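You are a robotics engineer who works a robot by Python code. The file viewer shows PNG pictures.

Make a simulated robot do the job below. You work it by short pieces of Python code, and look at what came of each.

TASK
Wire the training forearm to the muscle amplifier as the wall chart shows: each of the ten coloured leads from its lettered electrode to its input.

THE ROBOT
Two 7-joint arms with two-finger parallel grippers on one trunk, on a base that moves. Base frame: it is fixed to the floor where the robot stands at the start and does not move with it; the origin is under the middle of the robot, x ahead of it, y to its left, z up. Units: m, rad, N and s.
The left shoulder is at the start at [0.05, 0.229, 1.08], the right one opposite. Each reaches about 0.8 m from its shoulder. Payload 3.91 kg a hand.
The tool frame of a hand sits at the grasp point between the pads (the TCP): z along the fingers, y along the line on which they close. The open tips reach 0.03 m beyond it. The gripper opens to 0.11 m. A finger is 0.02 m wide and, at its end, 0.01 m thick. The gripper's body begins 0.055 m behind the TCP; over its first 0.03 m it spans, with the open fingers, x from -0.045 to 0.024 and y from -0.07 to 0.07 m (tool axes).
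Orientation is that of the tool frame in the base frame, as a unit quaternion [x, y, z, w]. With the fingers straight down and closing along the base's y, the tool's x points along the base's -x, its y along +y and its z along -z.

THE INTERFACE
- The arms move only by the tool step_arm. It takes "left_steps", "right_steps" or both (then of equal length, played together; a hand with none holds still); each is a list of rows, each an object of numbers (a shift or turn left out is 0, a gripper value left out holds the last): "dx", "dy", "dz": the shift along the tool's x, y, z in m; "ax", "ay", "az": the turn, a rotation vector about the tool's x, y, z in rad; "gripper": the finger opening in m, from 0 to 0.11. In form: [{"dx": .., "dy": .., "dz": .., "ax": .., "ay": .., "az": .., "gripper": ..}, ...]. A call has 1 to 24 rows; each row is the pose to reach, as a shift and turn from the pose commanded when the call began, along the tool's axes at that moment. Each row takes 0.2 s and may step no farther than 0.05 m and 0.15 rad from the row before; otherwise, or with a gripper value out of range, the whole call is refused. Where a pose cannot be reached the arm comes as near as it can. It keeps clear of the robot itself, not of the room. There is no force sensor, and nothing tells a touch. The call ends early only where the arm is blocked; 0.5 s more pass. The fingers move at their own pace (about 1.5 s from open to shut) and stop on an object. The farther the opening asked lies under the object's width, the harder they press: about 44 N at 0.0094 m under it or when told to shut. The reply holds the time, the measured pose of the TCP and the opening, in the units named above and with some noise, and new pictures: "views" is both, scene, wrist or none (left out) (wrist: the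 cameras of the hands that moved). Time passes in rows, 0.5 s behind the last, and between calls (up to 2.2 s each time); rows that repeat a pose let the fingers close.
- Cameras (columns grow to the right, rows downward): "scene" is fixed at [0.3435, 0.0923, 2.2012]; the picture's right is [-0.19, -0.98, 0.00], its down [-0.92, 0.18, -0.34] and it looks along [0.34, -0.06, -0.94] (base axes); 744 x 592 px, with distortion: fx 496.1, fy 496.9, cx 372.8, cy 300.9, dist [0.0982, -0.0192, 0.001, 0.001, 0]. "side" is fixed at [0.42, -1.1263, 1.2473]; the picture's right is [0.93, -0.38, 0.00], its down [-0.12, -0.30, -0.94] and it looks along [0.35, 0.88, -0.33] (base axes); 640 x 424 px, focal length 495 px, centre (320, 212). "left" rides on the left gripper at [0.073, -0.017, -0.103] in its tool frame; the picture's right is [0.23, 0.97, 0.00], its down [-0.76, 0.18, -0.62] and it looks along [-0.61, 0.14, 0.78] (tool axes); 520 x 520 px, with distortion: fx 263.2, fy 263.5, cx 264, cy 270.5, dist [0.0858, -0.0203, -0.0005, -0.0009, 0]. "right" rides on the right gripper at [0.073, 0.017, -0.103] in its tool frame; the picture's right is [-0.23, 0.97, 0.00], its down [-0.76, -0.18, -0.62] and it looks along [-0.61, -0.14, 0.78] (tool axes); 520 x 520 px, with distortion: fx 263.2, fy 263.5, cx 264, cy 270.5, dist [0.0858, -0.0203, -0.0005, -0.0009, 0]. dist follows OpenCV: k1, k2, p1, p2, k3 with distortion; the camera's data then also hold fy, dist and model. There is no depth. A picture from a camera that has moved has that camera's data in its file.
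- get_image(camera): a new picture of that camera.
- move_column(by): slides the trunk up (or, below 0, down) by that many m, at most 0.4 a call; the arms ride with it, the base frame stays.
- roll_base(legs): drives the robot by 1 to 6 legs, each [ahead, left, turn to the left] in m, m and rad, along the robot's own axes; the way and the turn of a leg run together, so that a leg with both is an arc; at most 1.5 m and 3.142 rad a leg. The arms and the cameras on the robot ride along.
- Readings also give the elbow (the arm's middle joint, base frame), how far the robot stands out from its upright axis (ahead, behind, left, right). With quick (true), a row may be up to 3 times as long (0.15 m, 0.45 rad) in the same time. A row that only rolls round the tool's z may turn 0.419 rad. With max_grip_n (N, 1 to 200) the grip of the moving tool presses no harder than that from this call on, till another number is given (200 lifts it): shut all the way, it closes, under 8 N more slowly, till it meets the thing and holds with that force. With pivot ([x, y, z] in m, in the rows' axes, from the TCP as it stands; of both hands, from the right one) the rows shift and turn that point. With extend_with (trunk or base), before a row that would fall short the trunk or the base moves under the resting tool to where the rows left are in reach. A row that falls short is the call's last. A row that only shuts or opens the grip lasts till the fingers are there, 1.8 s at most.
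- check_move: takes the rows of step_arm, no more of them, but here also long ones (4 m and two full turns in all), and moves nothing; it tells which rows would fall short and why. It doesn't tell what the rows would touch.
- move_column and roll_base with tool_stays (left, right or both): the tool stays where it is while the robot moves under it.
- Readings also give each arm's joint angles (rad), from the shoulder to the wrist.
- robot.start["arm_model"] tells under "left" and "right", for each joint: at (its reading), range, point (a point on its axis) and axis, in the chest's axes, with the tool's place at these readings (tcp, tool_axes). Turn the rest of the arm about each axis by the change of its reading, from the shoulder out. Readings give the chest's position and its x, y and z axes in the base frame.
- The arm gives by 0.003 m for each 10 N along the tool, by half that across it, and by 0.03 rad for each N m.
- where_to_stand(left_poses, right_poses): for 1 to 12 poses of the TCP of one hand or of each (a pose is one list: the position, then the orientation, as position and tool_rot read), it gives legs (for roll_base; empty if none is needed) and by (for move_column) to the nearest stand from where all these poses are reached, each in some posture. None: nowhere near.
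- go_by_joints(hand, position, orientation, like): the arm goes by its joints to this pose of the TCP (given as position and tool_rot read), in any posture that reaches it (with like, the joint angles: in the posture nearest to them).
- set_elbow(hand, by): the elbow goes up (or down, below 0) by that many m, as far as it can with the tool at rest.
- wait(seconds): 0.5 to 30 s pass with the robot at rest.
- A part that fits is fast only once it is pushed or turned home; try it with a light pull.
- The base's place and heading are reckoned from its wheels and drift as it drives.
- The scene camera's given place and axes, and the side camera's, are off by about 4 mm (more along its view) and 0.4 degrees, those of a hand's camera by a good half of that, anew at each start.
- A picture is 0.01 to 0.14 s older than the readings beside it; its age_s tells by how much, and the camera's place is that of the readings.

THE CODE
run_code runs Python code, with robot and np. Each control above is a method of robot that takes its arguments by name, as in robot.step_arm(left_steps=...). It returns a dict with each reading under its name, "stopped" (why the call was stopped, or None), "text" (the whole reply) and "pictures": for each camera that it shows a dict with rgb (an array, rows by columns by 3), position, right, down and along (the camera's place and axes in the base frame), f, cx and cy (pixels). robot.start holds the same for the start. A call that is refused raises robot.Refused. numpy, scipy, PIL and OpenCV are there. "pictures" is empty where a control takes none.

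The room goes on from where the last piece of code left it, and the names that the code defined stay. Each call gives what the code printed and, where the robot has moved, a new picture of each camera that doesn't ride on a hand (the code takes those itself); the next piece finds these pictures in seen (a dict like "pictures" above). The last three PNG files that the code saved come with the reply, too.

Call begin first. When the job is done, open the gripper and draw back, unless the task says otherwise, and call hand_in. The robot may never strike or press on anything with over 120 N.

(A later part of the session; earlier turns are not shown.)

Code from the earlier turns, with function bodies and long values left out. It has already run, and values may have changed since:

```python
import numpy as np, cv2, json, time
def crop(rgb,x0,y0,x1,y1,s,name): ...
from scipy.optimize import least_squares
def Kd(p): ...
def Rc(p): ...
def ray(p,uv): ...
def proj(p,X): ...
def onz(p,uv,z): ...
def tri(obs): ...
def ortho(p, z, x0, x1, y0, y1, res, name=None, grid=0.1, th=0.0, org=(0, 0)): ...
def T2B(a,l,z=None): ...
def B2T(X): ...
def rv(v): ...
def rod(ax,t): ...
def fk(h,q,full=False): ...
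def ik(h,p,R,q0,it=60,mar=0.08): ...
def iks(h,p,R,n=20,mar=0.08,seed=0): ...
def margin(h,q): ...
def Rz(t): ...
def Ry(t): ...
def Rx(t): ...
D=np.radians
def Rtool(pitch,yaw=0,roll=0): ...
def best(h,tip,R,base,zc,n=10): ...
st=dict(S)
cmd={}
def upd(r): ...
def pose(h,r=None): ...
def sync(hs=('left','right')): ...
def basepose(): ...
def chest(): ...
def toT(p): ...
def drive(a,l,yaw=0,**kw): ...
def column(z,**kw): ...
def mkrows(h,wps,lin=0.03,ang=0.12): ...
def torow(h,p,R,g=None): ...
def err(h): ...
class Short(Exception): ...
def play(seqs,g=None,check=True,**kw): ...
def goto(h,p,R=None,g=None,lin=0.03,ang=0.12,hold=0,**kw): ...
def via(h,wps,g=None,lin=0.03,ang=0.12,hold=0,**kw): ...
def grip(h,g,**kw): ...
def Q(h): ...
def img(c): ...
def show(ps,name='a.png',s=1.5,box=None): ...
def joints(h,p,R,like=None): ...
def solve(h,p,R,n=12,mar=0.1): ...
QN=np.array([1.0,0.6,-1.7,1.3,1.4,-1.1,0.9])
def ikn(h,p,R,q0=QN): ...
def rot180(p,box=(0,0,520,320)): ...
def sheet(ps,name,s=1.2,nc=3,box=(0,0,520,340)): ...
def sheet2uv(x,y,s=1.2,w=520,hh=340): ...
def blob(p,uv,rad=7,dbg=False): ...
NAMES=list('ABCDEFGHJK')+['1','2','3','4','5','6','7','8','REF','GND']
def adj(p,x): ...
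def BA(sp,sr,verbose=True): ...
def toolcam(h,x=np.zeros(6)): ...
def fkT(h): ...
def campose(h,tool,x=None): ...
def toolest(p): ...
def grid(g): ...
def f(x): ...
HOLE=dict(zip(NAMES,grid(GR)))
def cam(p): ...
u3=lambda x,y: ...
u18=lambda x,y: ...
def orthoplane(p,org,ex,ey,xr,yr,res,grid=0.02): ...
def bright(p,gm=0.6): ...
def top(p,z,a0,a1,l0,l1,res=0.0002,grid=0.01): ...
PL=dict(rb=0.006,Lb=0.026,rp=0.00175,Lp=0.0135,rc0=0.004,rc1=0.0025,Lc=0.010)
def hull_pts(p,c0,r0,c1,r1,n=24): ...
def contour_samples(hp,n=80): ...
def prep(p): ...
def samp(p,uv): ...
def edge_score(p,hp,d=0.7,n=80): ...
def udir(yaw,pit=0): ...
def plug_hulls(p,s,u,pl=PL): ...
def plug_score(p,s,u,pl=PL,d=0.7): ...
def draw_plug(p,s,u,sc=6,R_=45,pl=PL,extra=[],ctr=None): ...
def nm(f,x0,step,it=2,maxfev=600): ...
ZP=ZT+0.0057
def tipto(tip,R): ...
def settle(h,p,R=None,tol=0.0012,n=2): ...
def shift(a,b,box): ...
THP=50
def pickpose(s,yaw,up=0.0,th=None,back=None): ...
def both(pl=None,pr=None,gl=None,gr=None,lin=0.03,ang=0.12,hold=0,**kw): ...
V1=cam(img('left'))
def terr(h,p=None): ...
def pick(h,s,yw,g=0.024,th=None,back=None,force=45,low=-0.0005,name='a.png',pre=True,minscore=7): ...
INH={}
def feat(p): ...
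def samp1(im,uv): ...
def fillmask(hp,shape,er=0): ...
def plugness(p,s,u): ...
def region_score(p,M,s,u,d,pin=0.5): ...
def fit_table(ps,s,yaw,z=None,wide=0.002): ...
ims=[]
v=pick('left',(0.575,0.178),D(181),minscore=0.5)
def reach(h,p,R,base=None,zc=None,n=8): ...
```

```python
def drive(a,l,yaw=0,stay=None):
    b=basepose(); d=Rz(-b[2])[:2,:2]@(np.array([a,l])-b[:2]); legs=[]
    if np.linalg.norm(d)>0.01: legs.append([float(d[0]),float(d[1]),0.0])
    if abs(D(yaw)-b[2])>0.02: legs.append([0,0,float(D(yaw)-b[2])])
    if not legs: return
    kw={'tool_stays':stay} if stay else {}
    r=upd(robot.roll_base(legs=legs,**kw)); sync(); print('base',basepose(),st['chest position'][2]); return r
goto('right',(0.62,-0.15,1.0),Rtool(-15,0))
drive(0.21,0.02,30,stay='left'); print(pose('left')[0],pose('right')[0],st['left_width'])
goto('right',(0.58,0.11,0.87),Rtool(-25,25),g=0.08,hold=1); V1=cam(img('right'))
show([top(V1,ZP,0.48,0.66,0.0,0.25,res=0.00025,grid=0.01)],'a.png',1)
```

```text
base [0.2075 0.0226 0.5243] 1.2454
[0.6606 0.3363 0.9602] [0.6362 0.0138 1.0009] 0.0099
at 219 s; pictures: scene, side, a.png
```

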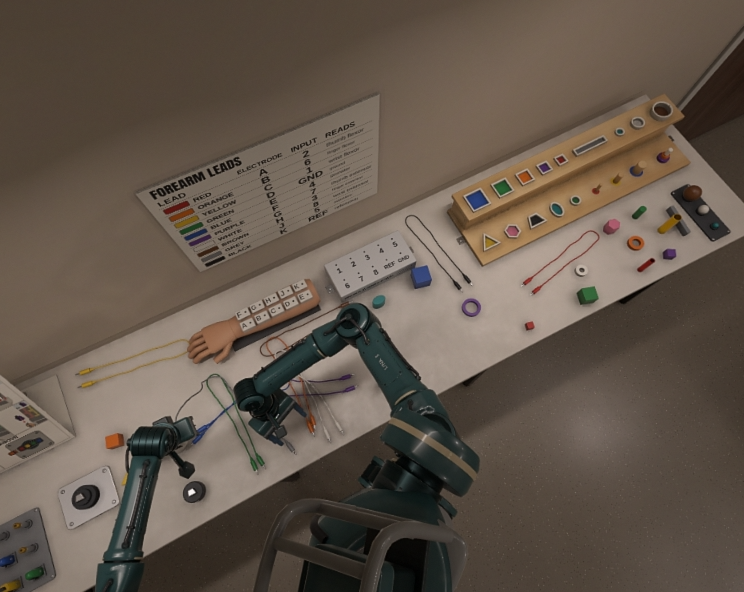

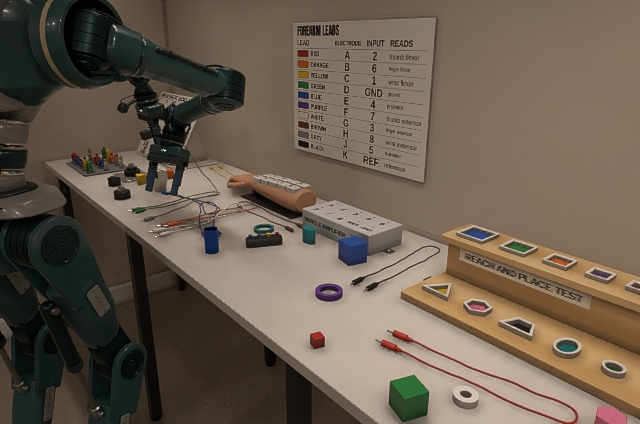

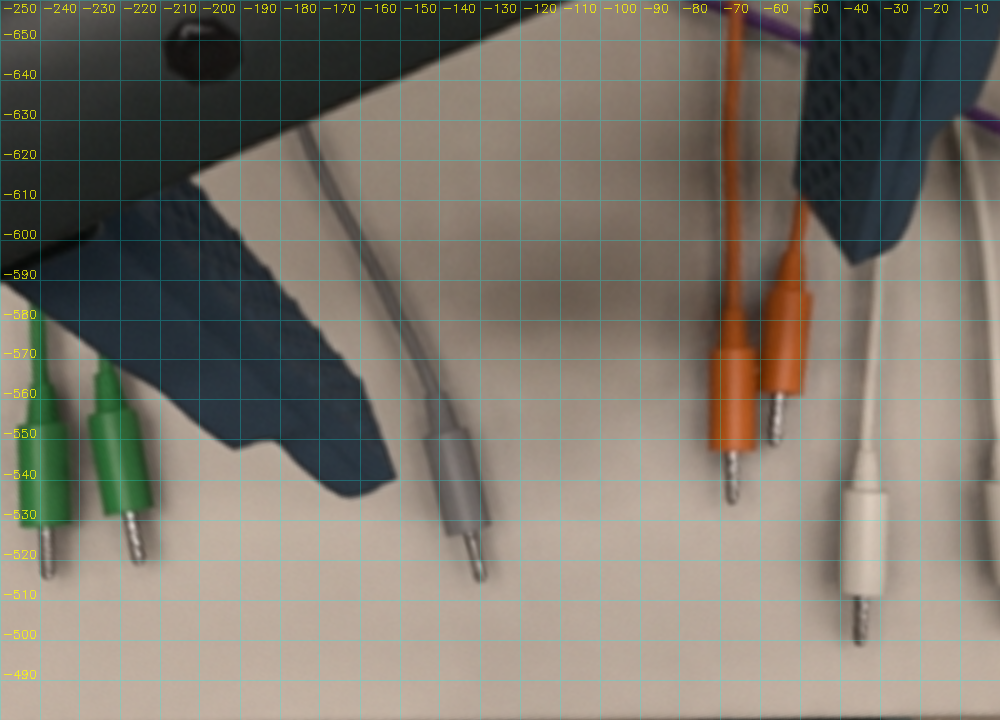

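```python
def pick(h,s,yw,g=0.024,th=None,back=None,force=45,name='a.png',pre=True,minscore=0.45,ups=None,nofit=False):
    if pre: goto(h,*pickpose(s,yw,0.035,th,back),g=g,hold=1)
    v=cam(img(h)); s1,y1,sc=fit_table([v],s,yw); ims=[draw_plug(v,s1,udir(y1),4)]; print('fit1',s1,np.degrees(y1),sc)
    goto(h,*pickpose(s1,y1,0.016,th,back),g=g,lin=0.01,hold=1)
    v=cam(img(h)); s2,y2,sc=fit_table([v],s1,y1,wide=0.002); ims.append(draw_plug(v,s2,udir(y2),4)); 
    e=v['tool'][0]-cmd[h][0]; print('fit2',s2,np.degrees(y2),sc,'e',e)
    if np.linalg.norm(s2-s1)>0.004 or abs(y2-y1)>0.1 or sc<minscore: show(ims,name,1); raise Short('fit unsure')
    s2[:2]-=e[:2]*0.7
    goto(h,*pickpose(s2,y2,0.002,th,back),lin=0.005,hold=1); ref=img(h); c=proj(cam(ref),s2+udir(y2)*0.004); box=(int(c[0])-9,int(c[1])-20,int(c[0])+9,int(c[1])+20)
    for up in (ups or UPS[h]):
        goto(h,*pickpose(s2,y2,up,th,back),lin=0.005,check=False); p=img(h)
        try: sh=shift(ref,p,box)
        except Exception: sh=None
        print('  up',up,'err',(toolest(p)[0]-cmd[h][0])*1000,sh)
    v=cam(p); ims.append(draw_plug(v,s2,udir(y2),4))
    grip(h,0.0,max_grip_n=force); w=st[h+'_width']
    pp,RR=pickpose(s2,y2,0,th,back)
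    INH[h]=(RR.T@(s2-pp),RR.T@udir(y2))
    goto(h,*pickpose(s2,y2,0.035,th,back),lin=0.01,hold=1)
    v=cam(img(h)); pt,Rt=v['tool']; ims.append(draw_plug(v,pt+Rt@INH[h][0],Rt@INH[h][1],4)); show(ims,name,1.2)
    print('width',w,st[h+'_width'],'in hand',INH[h]); return v
v=pick('right',(0.528,0.133),D(194),ups=[0.001,0,-0.001,-0.002,-0.003,-0.004,-0.003,-0.002])
```

```text
fit1 [0.5266 0.1337 0.7695] 192.66741351038365 0.8872876763343811
fit2 [0.526  0.1347 0.7695] 198.9533859633235 0.9156561493873596 e [-0.0026 -0.0011 -0.0008]
Traceback (most recent call last):
  File "code40", line 23, in <module>
    v=pick('right',(0.528,0.133),D(194),ups=[0.001,0,-0.001,-0.002,-0.003,-0.004,-0.003,-0.002])
  File "code40", line 8, in pick
    if np.linalg.norm(s2-s1)>0.004 or abs(y2-y1)>0.1 or sc<minscore: show(ims,name,1); raise Short('fit unsure')
                                                                                       ^^^^^^^^^^^^^^^^^^^^^^^^^
Short: fit unsure
at 221 s; pictures: scene, side, a.png
```

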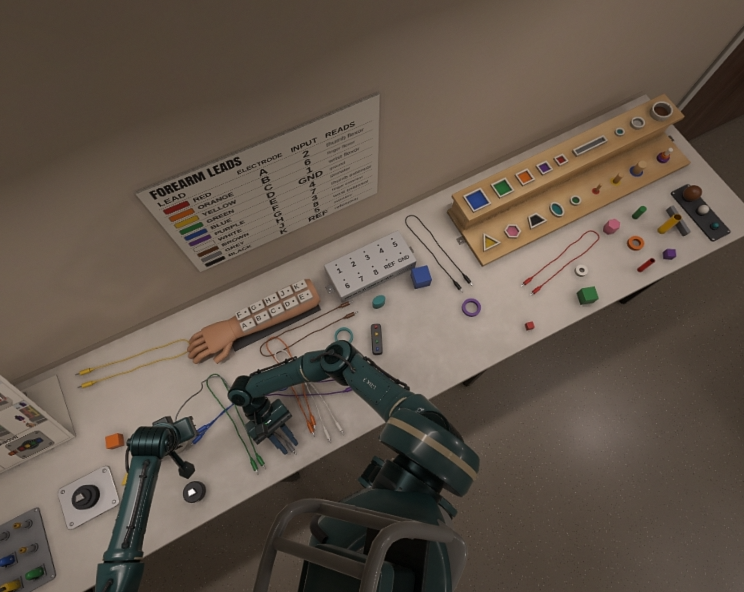

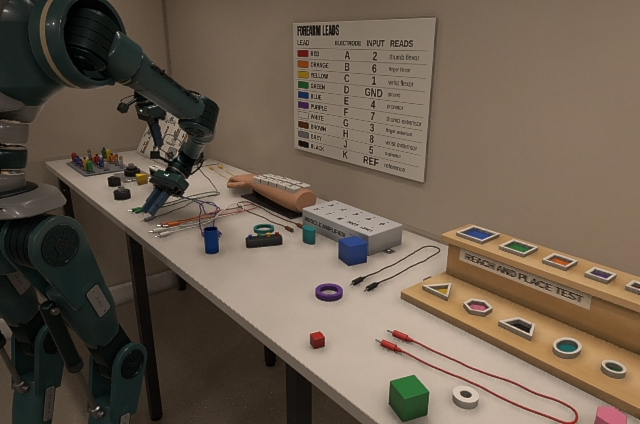

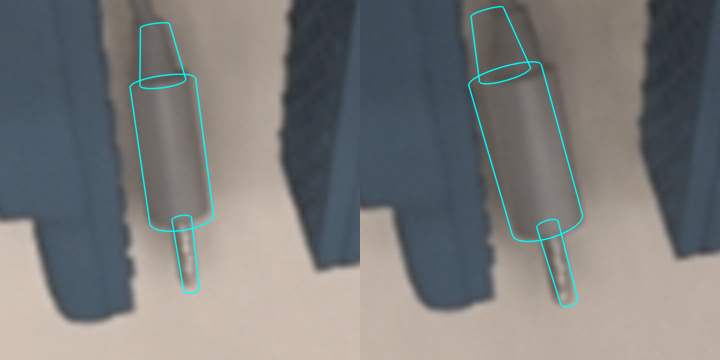

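```python
def pick(h,s,yw,g=0.024,th=None,back=None,force=45,name='a.png',pre=True,minscore=0.45,ups=None):
    if pre: goto(h,*pickpose(s,yw,0.035,th,back),g=g,hold=1)
    v=cam(img(h)); s1,y1,sc=fit_table([v],s,yw); ims=[draw_plug(v,s1,udir(y1),4)]; print('fit1',s1,np.degrees(y1),sc)
    if np.linalg.norm(s1[:2]-np.array(s[:2]))>0.008 or abs(y1-yw)>0.25 or sc<minscore: show(ims,name,1); raise Short('fit unsure')
    goto(h,*pickpose(s1,y1,0.016,th,back),g=g,lin=0.01,hold=1)
    v=cam(img(h)); s2,y2,sc=fit_table([v],s1,y1,wide=0.002); ims.append(draw_plug(v,s2,udir(y2),4)); 
    e=v['tool'][0]-cmd[h][0]; print('fit2',s2,np.degrees(y2),sc,'e',e)
    if np.linalg.norm(s2-s1)>0.004 or abs(y2-y1)>0.2 or sc<minscore: show(ims,name,1); raise Short('fit unsure')
    y2=(y1+y2)/2 if abs(y2-y1)<0.06 else y1
    sv=s2.copy(); s2[:2]-=e[:2]
    goto(h,*pickpose(s2,y2,0.002,th,back),lin=0.005,hold=1); ref=img(h); c=proj(cam(ref),s2+udir(y2)*0.004); box=(int(c[0])-9,int(c[1])-20,int(c[0])+9,int(c[1])+20)
    for up in (ups or UPS[h]):
        goto(h,*pickpose(s2,y2,up,th,back),lin=0.005,check=False); p=img(h)
        try: sh=shift(ref,p,box)
        except Exception: sh=None
        print('  up',up,'err',(toolest(p)[0]-cmd[h][0])*1000,sh)
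    v=cam(p); ims.append(draw_plug(v,sv,udir(y2),4))
    grip(h,0.0,max_grip_n=force); w=st[h+'_width']
    pp,RR=pickpose(s2,y2,0,th,back)
    INH[h]=(RR.T@(s2-pp),RR.T@udir(y2))
    goto(h,*pickpose(s2,y2,0.035,th,back),lin=0.01,hold=1)
    v=cam(img(h)); pt,Rt=v['tool']; ims.append(draw_plug(v,pt+Rt@INH[h][0],Rt@INH[h][1],4)); show(ims,name,1.2)
    print('width',w,st[h+'_width'],'in hand',INH[h]); return v
v=pick('right',(0.527,0.1337),D(193),ups=[0.001,0,-0.001,-0.002,-0.003,-0.004,-0.003,-0.002])
```

```text
fit1 [0.5268 0.1338 0.7695] 193.87117917014797 1.0594239234924316
fit2 [0.5273 0.134  0.7695] 194.63317111048278 0.8500058650970459 e [-0.0006 -0.0005 -0.0011]
  up 0.001 err [ 0.6728 -1.1906 -0.6949] [-0.1834 -2.3059]
  up 0 err [ 0.9227 -0.2586 -1.5312] [-1.6111 -3.8759]
  up -0.001 err [ 0.2983 -0.3673 -0.7824] [-2.0455 -5.2072]
  up -0.002 err [ 0.2876 -0.3058  0.2327] [-2.3151 -5.9938]
  up -0.003 err [ 0.4899 -0.3712  1.0889] [-2.4057 -7.9322]
  up -0.004 err [1.0661 0.0012 1.776 ] [-2.4974 -6.025 ]
  up -0.003 err [ 1.0962 -0.0278  0.7827] [-2.4205 -5.8784]
  up -0.002 err [ 1.0798 -0.1065 -0.1935] [-2.3701 -7.3613]
width 0.0106 0.0106 in hand (array([ 0.0047, -0.    ,  0.0356]), array([0.6428, 0.    , 0.766 ]))
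at 229 s; pictures: scene, side, a.png
```

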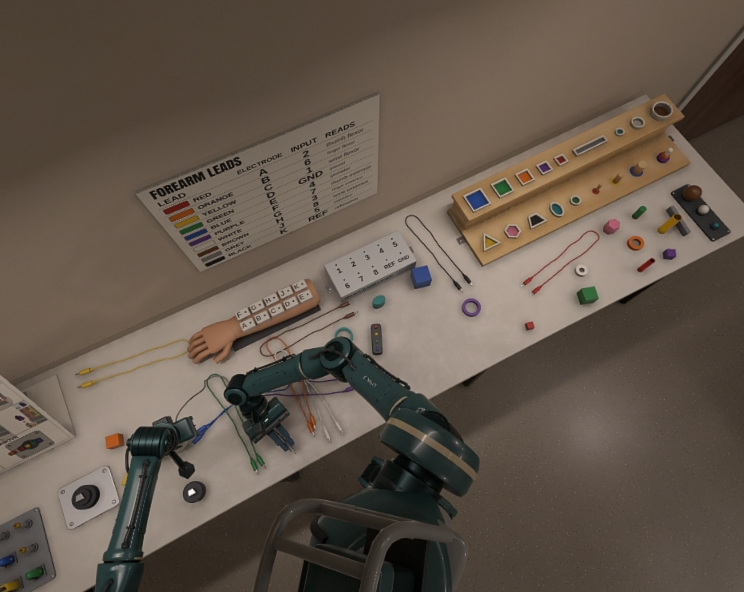

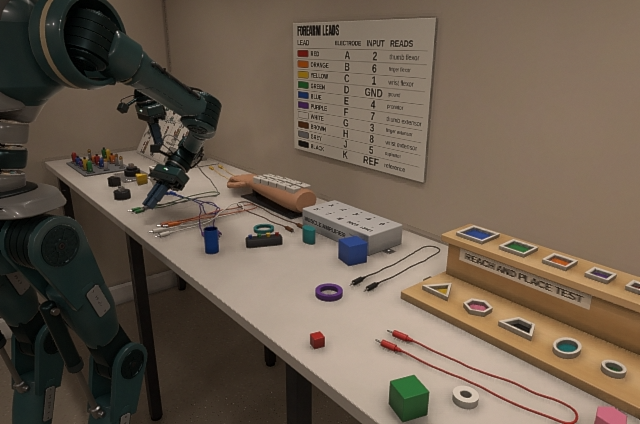

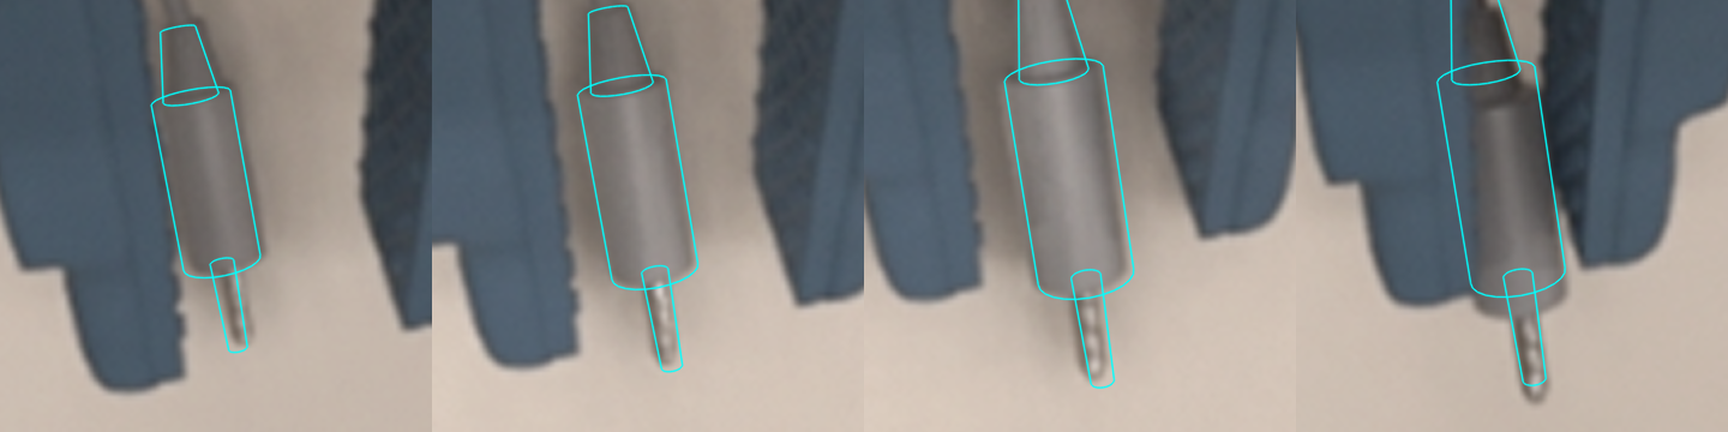

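```python
UPS={'left':[-0.0015],'right':[-0.002]}
def rel(x,y,z,pitch,yaw=0):
    b=basepose(); v=Rz(b[2])@np.array([x,y,0])+[b[0],b[1],z]; return v,Rtool(pitch,yaw+np.degrees(b[2]))
goto('right',(0.62,0.11,0.93),Rtool(-15,20),lin=0.02)
both(rel(0.47,0.17,1.08,30),rel(0.47,-0.17,1.08,30),lin=0.02,ang=0.08)
print(Q('left'),Q('right'))
drive(0.21,0.02,0); drive(0.255,-0.19,0)
print(st['left_width'],st['right_width'])
```

```text
[ 1.518  0.869 -1.508  2.136  1.051 -1.456  1.286] [ 1.58   0.846 -1.587  2.128  1.066 -1.419  1.321]
base [ 0.2113  0.0221 -0.0177] 1.2441
base [ 0.2514 -0.189  -0.0187] 1.2451
0.0098 0.0105
at 238 s; pictures: scene, side
```

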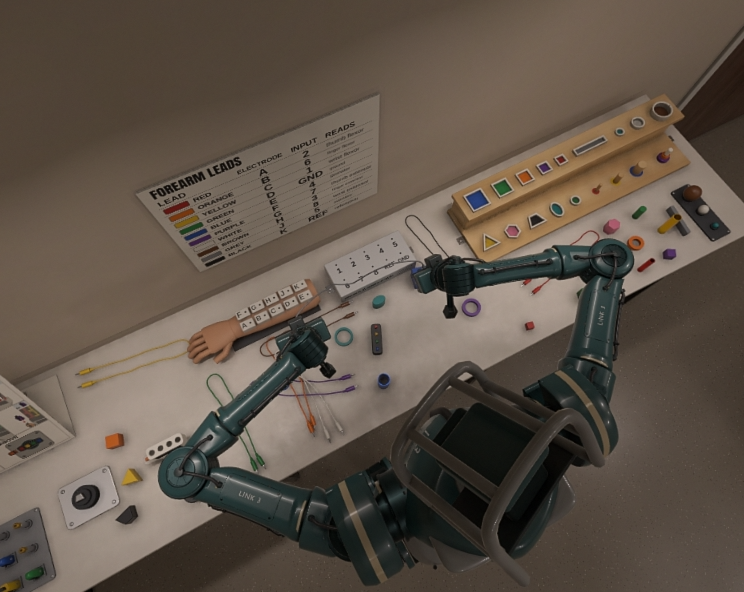

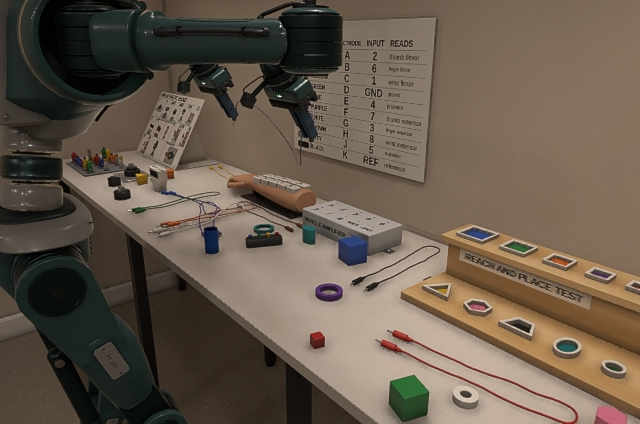

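```python
INH['right']=(INH['right'][0]+0.0025*INH['right'][1],INH['right'][1])
def plugpose(h,tip,yaw=0,lean=0):
    s,u=INH[h]; R=Rtool(90-THP,0); w=R@u; ax=np.cross(w,[0,0,-1.]); n=np.linalg.norm(ax)
    if n>1e-9: R=rv(ax/n*np.arcsin(n))@R
    R=Rz(D(yaw))@Ry(-D(lean))@R
    return np.array(tip,float)-R@(s+u*PL['Lp']),R
def tipof(h,tool=None):
    p,R=tool or cmd[h]; return p+R@(INH[h][0]+INH[h][1]*PL['Lp'])
column(1.2)
both(plugpose('left',(0.97,-0.02,1.0),0),plugpose('right',(0.97,-0.42,1.0),0),lin=0.02,hold=3)
both(plugpose('left',(0.99,-0.02,0.885),0),plugpose('right',(0.99,-0.42,0.87),0),lin=0.015,hold=1)
print(Q('left'),Q('right'))
show([rot180(img('left')),rot180(img('right'))],'a.png',1.7)
```

```text
[ 1.309  0.387 -1.536  0.969  0.892 -0.845  0.852] [ 1.309  0.41  -1.571  0.867  1.026 -0.74   0.682]
at 245 s; pictures: scene, side, a.png
```

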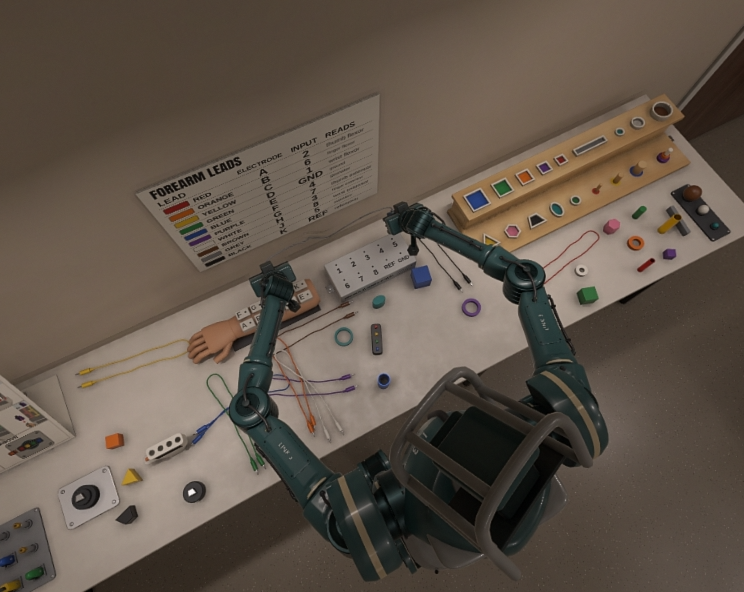

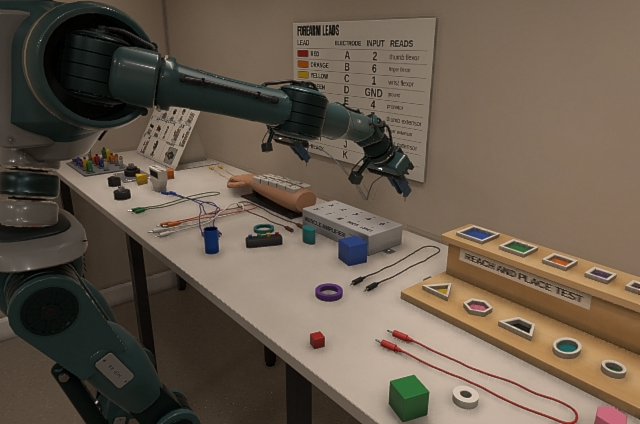

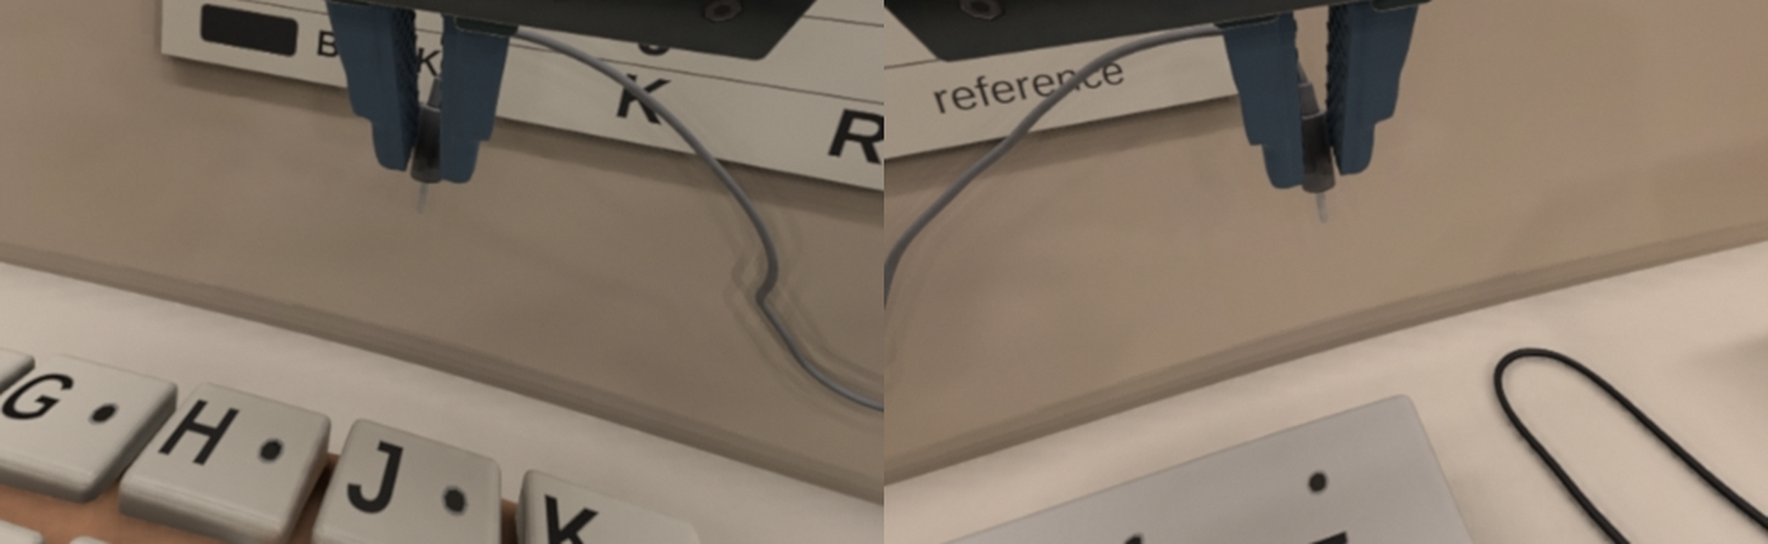

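```python
both(plugpose('left',HOLE['J']+[0,0,0.02],-10),plugpose('right',(0.945,-0.20,0.885),58),lin=0.015,ang=0.08)
goto('left',*plugpose('left',HOLE['J']+[0,0,0.008],-10),lin=0.008,hold=2)
print(Q('left'),Q('right'))
A=cam(img('left'));B=cam(img('right'))
show([rot180(A),rot180(B)],'a.png',1.7)
def world(h,tool): return tool[0]+tool[1]@INH[h][0],tool[1]@INH[h][1]
s,u=world('left',A['tool'])
show([draw_plug(p,s,u,10,R_=35,extra=[proj(p,HOLE['J'])],ctr=s+u*0.006) for p in (A,B)],'b.png',1)
```

```text
[ 1.227  0.541 -1.553  1.292  0.782 -0.813  0.894] [ 1.26   0.094 -1.306  0.597  1.651 -0.873 -0.731]
at 250 s; pictures: scene, side, a.png, b.png
```

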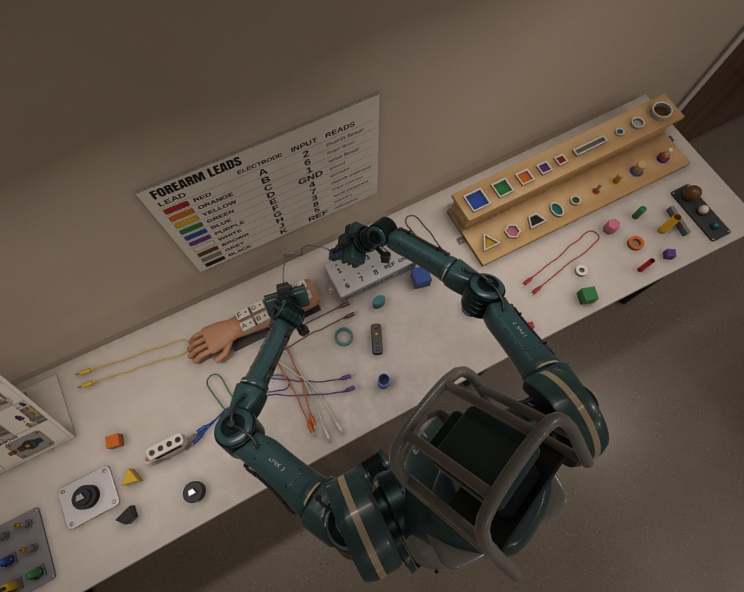

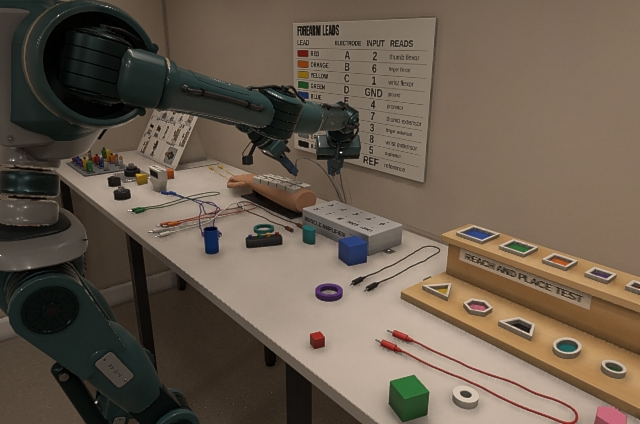

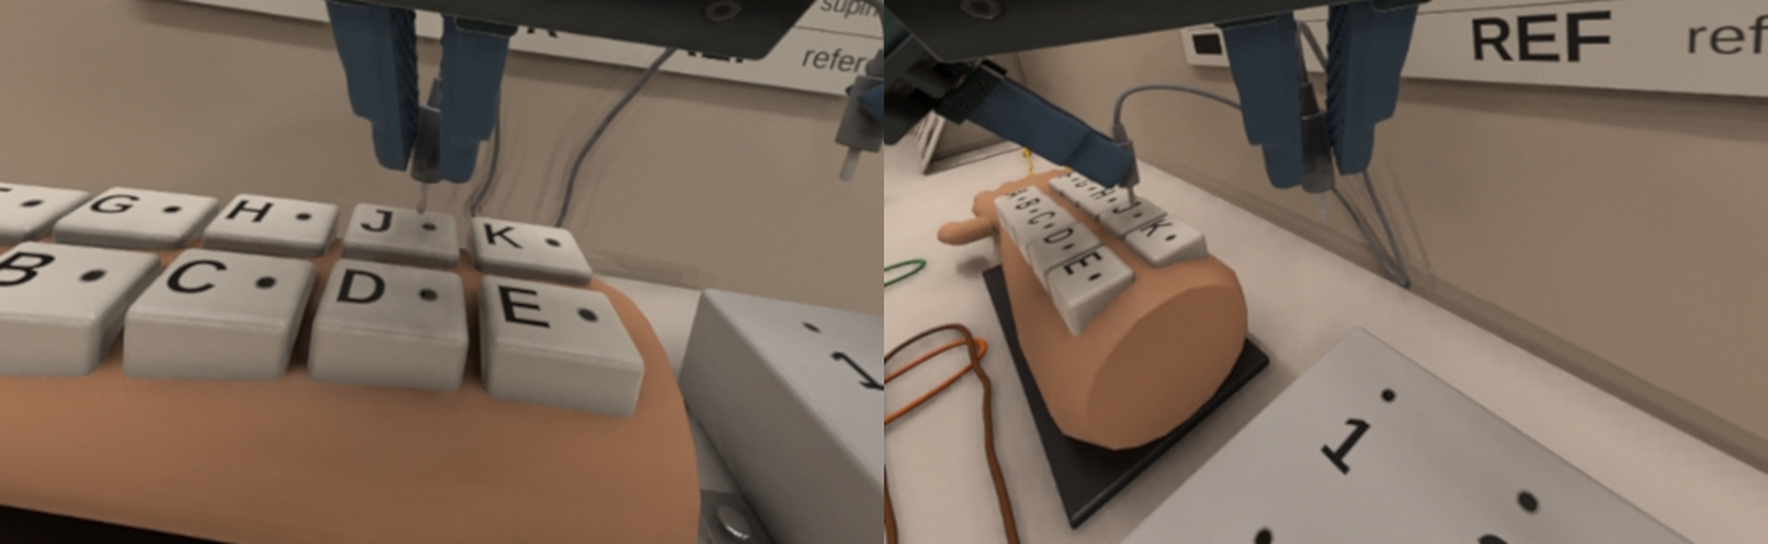

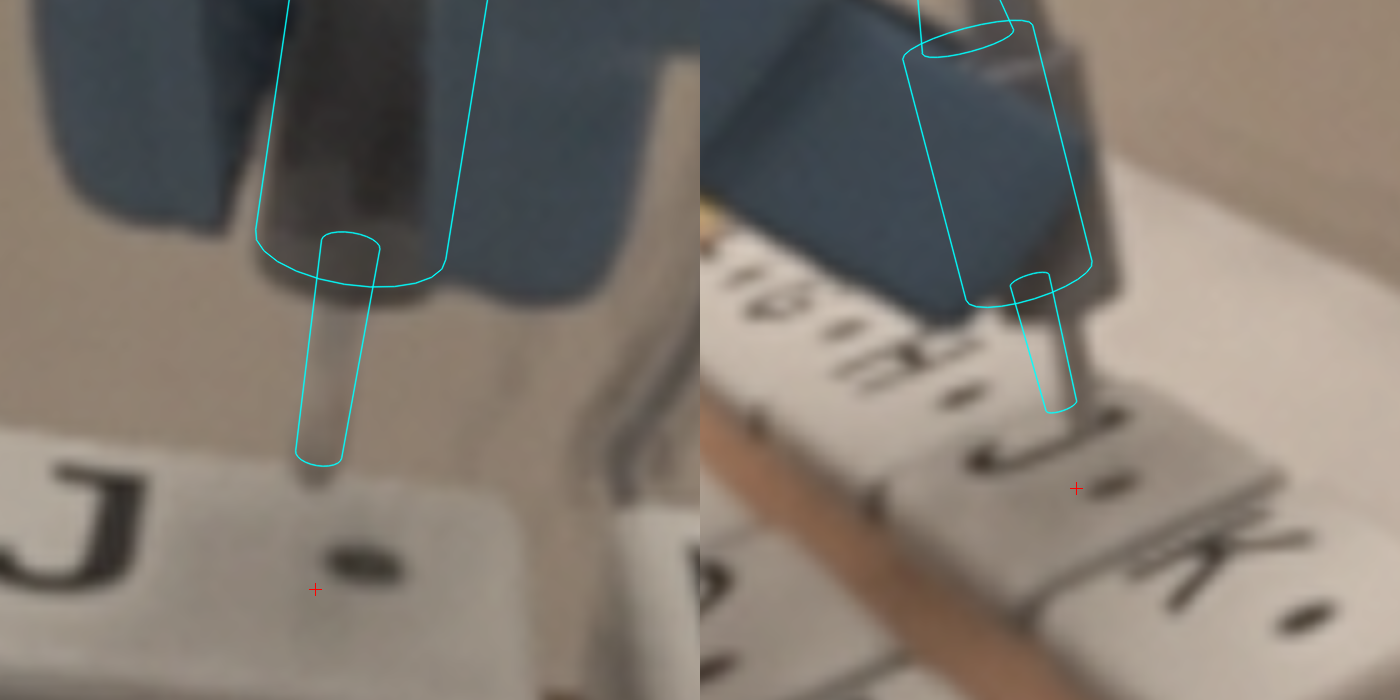

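```python
FREE=set(NAMES); OFF=np.zeros(3)   # OFF: reading frame minus map frame
def moved(p,d,w=np.zeros(3),about=None):
    q=dict(p); Rw=rv(w); about=p['position'] if about is None else about
    q['position']=about+Rw@(p['position']-about)+d
    for k in('right','down','along'): q[k]=Rw@p[k]
    if 'tool' in p: q['tool']=(about+Rw@(p['tool'][0]-about)+d,Rw@p['tool'][1])
    return q
def lum(p):
    if 'lum' not in p: p['lum']=np.log(cv2.GaussianBlur(p['rgb'].astype(np.float32).mean(2),(0,0),0.5)+10)
    return p['lum']
RING=np.array([[np.cos(t),np.sin(t),0] for t in np.arange(8)*np.pi/4])
def holeness(p,X):
    "X: (n,3) -> darkness of the middle against the darkest part of a ring"
    n=len(X); pts=np.concatenate([X[:,None,:],X[:,None,:]+0.0052*RING[None]],1).reshape(-1,3)
    uv=proj(p,pts); v=samp1(lum(p),uv).reshape(n,9); ok=((uv>3)&(uv<516)).all(1).reshape(n,9).all(1)
    return np.where(ok,np.sort(v[:,1:],1)[:,1]-v[:,0],0)
def holecentre(p,X):
    gx,gy=np.meshgrid(np.arange(-20,21)*0.00025,np.arange(-20,21)*0.00025); X=X.copy()
    for it in range(3):
        P_=X+np.c_[gx.ravel(),gy.ravel(),np.zeros(gx.size)]; v=np.exp(samp1(lum(p),proj(p,P_))); r=np.hypot(gx,gy).ravel()
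        bg=np.percentile(v[(r>0.0042)&(r<0.0055)],50); mn=v[r<0.002].min()
        w=np.clip((bg-v)/(bg-mn+1e-6)-0.35,0,0.4)*(r<0.0048)
        if w.sum()<=0 or mn>0.8*bg: return None
        X=(w@P_)/w.sum()
    if (w[(r>0.0043)]>0.1).mean()>0.06: return None
    return proj(p,X)
def locate(p,names=None,rng=0.006,verbose=True,maxd=0.36,sp=0.0025):
    "camera of a hand placed in the map frame by the free sockets"
    p=moved(p,-OFF); names=[n for n in (names or NAMES) if n in FREE]
    X=np.array([HOLE[n] for n in names]); dist=np.linalg.norm(X-p['position'],axis=1)
    k=(dist<maxd)&(((X-p['position'])@p['along'])/dist>0.55)&((p['position'][2]-X[:,2])/dist>0.22); names=[n for n,b in zip(names,k) if b]; X=X[k]
    g=np.arange(-rng,rng+1e-6,0.001); sh=np.array([[i,j,0] for i in g for j in g])
    sc=np.stack([np.clip(holeness(p,x+sh),0,0.6) for x in X]); b=(sc.sum(0)-8*np.linalg.norm(sh,axis=1)).argmax(); obs={}
    for i,n in enumerate(names):
        near=np.linalg.norm(sh-sh[b],axis=1)<0.0028; j=np.where(near,sc[i],0).argmax()
        if sc[i,j]>0.2:
            uv=holecentre(p,X[i]+sh[j])
            if uv is not None: obs[n]=uv
    x=np.r_[-sh[b],0,0,0]
    for it in range(3):
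        Xo=np.array([HOLE[n] for n in obs]); U=np.array(list(obs.values()))
        f=lambda x:np.r_[((proj(moved(p,x[:3],x[3:]),Xo)-U)/0.15).ravel(),x[:2]/sp,x[2]/0.001,x[3:]/0.004]
        x=least_squares(f,x,loss='soft_l1',x_scale=0.001).x; q=moved(p,x[:3],x[3:]); res=np.linalg.norm(proj(q,Xo)-U,axis=1)
        if res.max()<0.6: break
        obs.pop(list(obs)[res.argmax()])
    q['obs']=obs; q['corr']=x
    if verbose: print('  locate',p['hand'],list(obs),'res %.2f'%res.max(),'corr',np.round(x*1000,1))
    return q
goto('left',*plugpose('left',HOLE['J']+[0,-0.0025,0.005],-10),lin=0.008,hold=2)
A=locate(cam(img('left')));B=locate(cam(img('right')))
def zoom(p,X,sc=16,R_=22,marks=[],lines=[],stretch=True,tick=5):
    "enlarged, turned by 180 degrees; ticks give the true pixel numbers"
    c=proj(p,X); x0,y0=int(round(c[0]))-R_,int(round(c[1]))-R_; N=2*R_*sc
    M=np.array([[-sc,0,N-1+(x0-.5)*sc+.5],[0,-sc,N-1+(y0-.5)*sc+.5]],float)
    im=cv2.warpAffine(p['rgb'],M,(N,N),flags=cv2.INTER_CUBIC).astype(float)
    if stretch: lo,hi=np.percentile(im,[1,99.5]); im=(im-lo*0.7)/(hi-lo*0.7)*255
    im=np.clip(im,0,255).astype(np.uint8); T=lambda uv:np.array(uv)@M[:,:2].T+M[:,2]
    for x in range(-(-x0//tick)*tick,x0+2*R_,tick):
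        c=int(T((x,0))[0]); cv2.line(im,(c,0),(c,8),(255,255,0),1); cv2.line(im,(c,N-8),(c,N),(255,255,0),1); cv2.putText(im,str(x),(c-12,22),0,0.4,(255,255,0),1)
    for y in range(-(-y0//tick)*tick,y0+2*R_,tick):
        c=int(T((0,y))[1]); cv2.line(im,(0,c),(8,c),(255,255,0),1); cv2.putText(im,str(y),(10,c+4),0,0.4,(255,255,0),1)
    for hp in lines: cv2.polylines(im,[np.int32(T(hp)*16)],True,(0,255,255),1,cv2.LINE_AA,4)
    for uv in marks: cv2.drawMarker(im,tuple(np.int32(np.round(T(uv)))),(255,0,0),0,14,1)
    return im,M
def back(M,xy): return np.linalg.solve(M[:,:2],np.array(xy,float)-M[:,2])
Z=[zoom(p,HOLE['J']+[0,0,0.011],marks=[proj(p,HOLE['J'])],R_=25) for p in (A,B)]
show([z[0] for z in Z],'a.png',1)
```

```text
locate left ['B', 'C', 'D', 'E', 'G', 'H', 'J', 'K', '1'] res 0.18 corr [-2.1  2.1  0.5  0.7  1.5  3. ]
  locate right ['C', 'D', 'E', 'H', 'J', 'K', '1', '2'] res 0.11 corr [-1.7  2.9 -0.3  1.9  1.8  1.5]
at 250 s; pictures: scene, side, a.png
```

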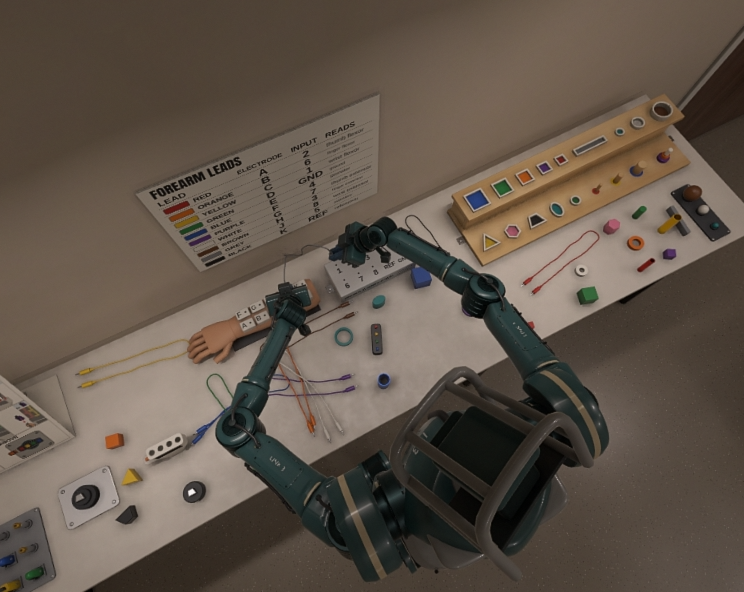

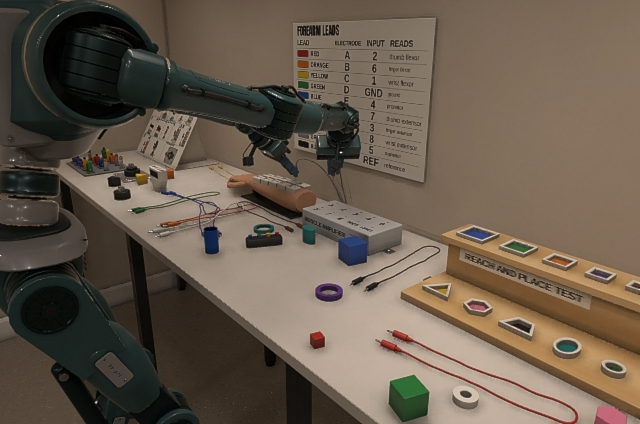

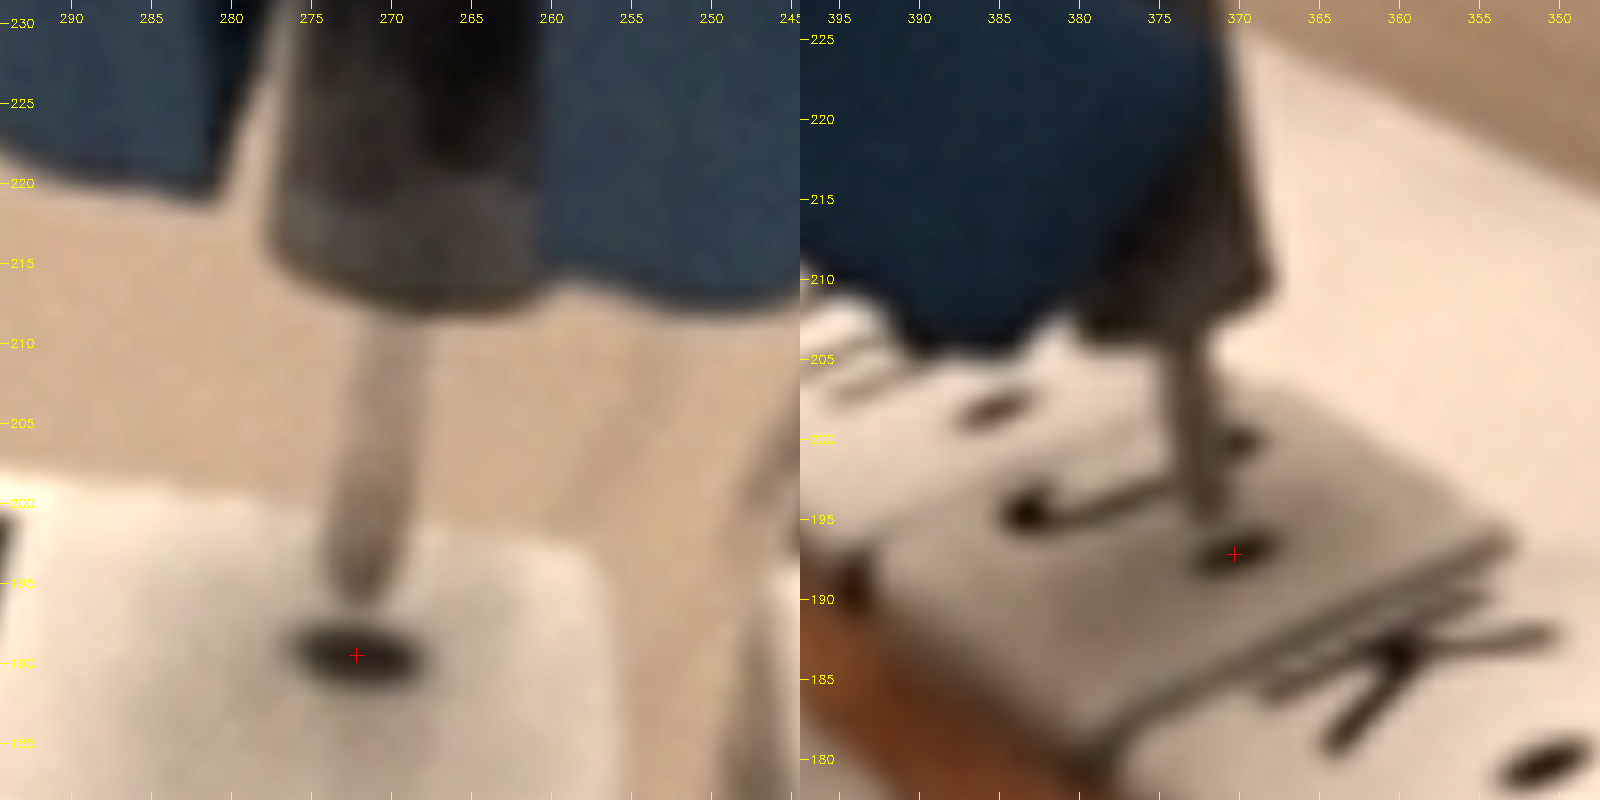

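```python
def set_inhand(h,A,B,tipA,tipB,axA=None,axB=None,wdir=0.04):
    "A own camera, B the other; ax: a second point on the pin's or body's axis"
    T,res=tri([(A,tipA),(B,tipB)]); 
    ra=ray(A,tipA); T=A['position']+ra*((T-A['position'])@ra)
    u0=A['tool'][1]@INH[h][1]; rows=[];rhs=[]
    e1=A['tool'][1][:,1]; e2=np.cross(u0,e1)
    rows+=[[1/0.015,0],[0,1/wdir]];rhs+=[0,0]
    for p,t,a in((A,tipA,axA),(B,tipB,axB)):
        if a is None: continue
        n=np.cross(ray(p,t),ray(p,a)); n/=np.linalg.norm(n); sg=0.4/np.linalg.norm(np.array(t)-a)
        rows.append([n@e1/sg,n@e2/sg]); rhs.append(-n@u0/sg)
    x=np.linalg.lstsq(np.array(rows),np.array(rhs),rcond=None)[0]; u=u0+x[0]*e1+x[1]*e2; u/=np.linalg.norm(u)
    pt,Rt=A['tool']; old=INH[h]; INH[h]=(Rt.T@(T-u*PL['Lp']-pt),Rt.T@u)
    print('tip',T,'res',res,'u',u,'in hand',INH[h],'tip change',(INH[h][0]+INH[h][1]*PL['Lp']-old[0]-old[1]*PL['Lp'])*1000)
    return T
T=set_inhand('left',A,B,back(Z[0][1],(359,606)),back(Z[1][1],(409,522)),back(Z[0][1],(395,320)),back(Z[1][1],(385,345)))
print((T-HOLE['J'])*1000)
s,u=world('left',A['tool'])
show([zoom(p,HOLE['J']+[0,0,0.022],sc=10,R_=40,marks=[proj(p,HOLE['J'])],lines=plug_hulls(p,s,u))[0] for p in (A,B)],'a.png',1)
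```

```text
tip [ 0.9275 -0.0441  0.8495] res [array([0. , 0.1]), array([ 0., -0.])] u [-0.0435 -0.0007 -0.9991] in hand (array([0.0045, 0.0003, 0.0399]), array([ 0.6777, -0.0089,  0.7353])) tip change [0.6979 0.1457 3.6106]
[-0.9171  0.2057  2.4876]
at 250 s; pictures: a.png
```

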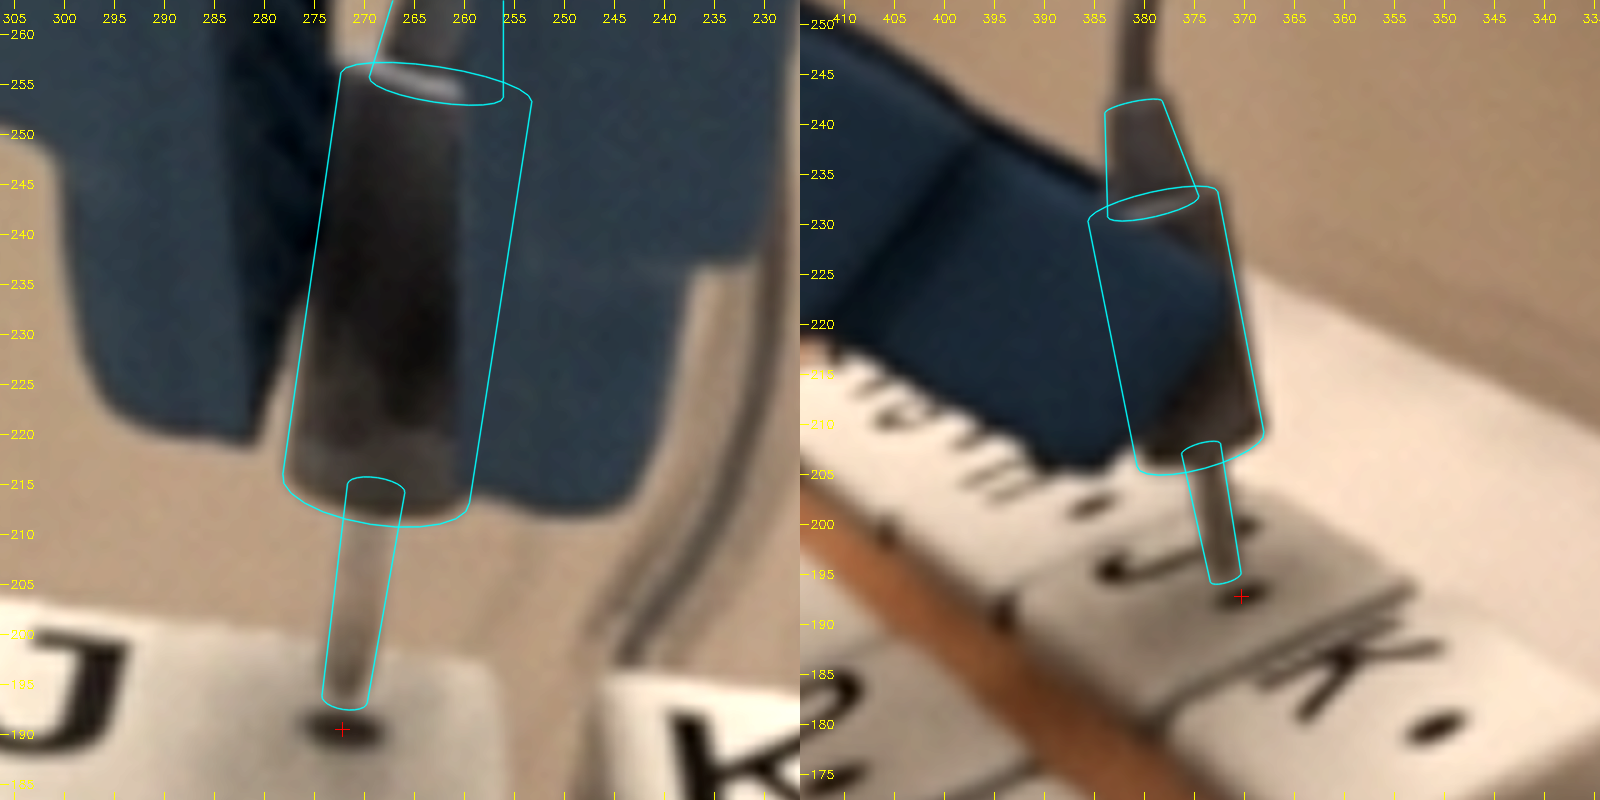

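```python
PL['Lp']=0.014
INH['left']=(INH['left'][0]-0.0005*INH['left'][1],INH['left'][1])
OFF=np.array([0.002,-0.0024,0])
AIM={}
def where(h,n,verbose=False):
    A=locate(cam(img(h)),verbose=verbose,rng=0.005); s,u=world(h,A['tool']); return A,s+u*PL['Lp']-HOLE[n],u
def servo(h,n,yaw,z=0.003,tol=0.00035,it=7,start=True):
    if start:
        AIM[h]=HOLE[n]+OFF+[0,0,z+0.001]; goto(h,*plugpose(h,AIM[h],yaw),lin=0.008,hold=1)
    for k in range(it):
        A,e,u=where(h,n); print('  servo',k,e*1000,u[:2],len(A['obs']),n in A['obs'])
        if np.linalg.norm(e[:2])<tol and abs(e[2]-z)<0.0012: break
        AIM[h]=AIM[h]-0.8*(e-[0,0,z]); goto(h,*plugpose(h,AIM[h],yaw),lin=0.005,hold=0,check=False)
    return A,e
A,e=servo('left','J',-10)
B=locate(cam(img('right'))); s,u=world('left',A['tool'])
show([zoom(p,HOLE['J']+[0,0,0.015],sc=12,R_=30,marks=[proj(p,HOLE['J'])],lines=plug_hulls(p,s,u))[0] for p in (A,B)],'a.png',1)
```

```text
servo 0 [-1.3239 -0.0057  3.8215] [-0.0045 -0.0021] 9 True
  servo 1 [-1.0266 -0.0354  2.9938] [-0.0051 -0.0023] 9 True
  servo 2 [-0.3227  0.0967  3.6349] [-0.0049 -0.0018] 9 True
  locate right ['C', 'D', 'E', 'H', 'J', 'K', '1', '2'] res 0.17 corr [ 0.3  0.6 -0.3  2.2  1.8  1.6]
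at 253 s; pictures: scene, side, a.png
```

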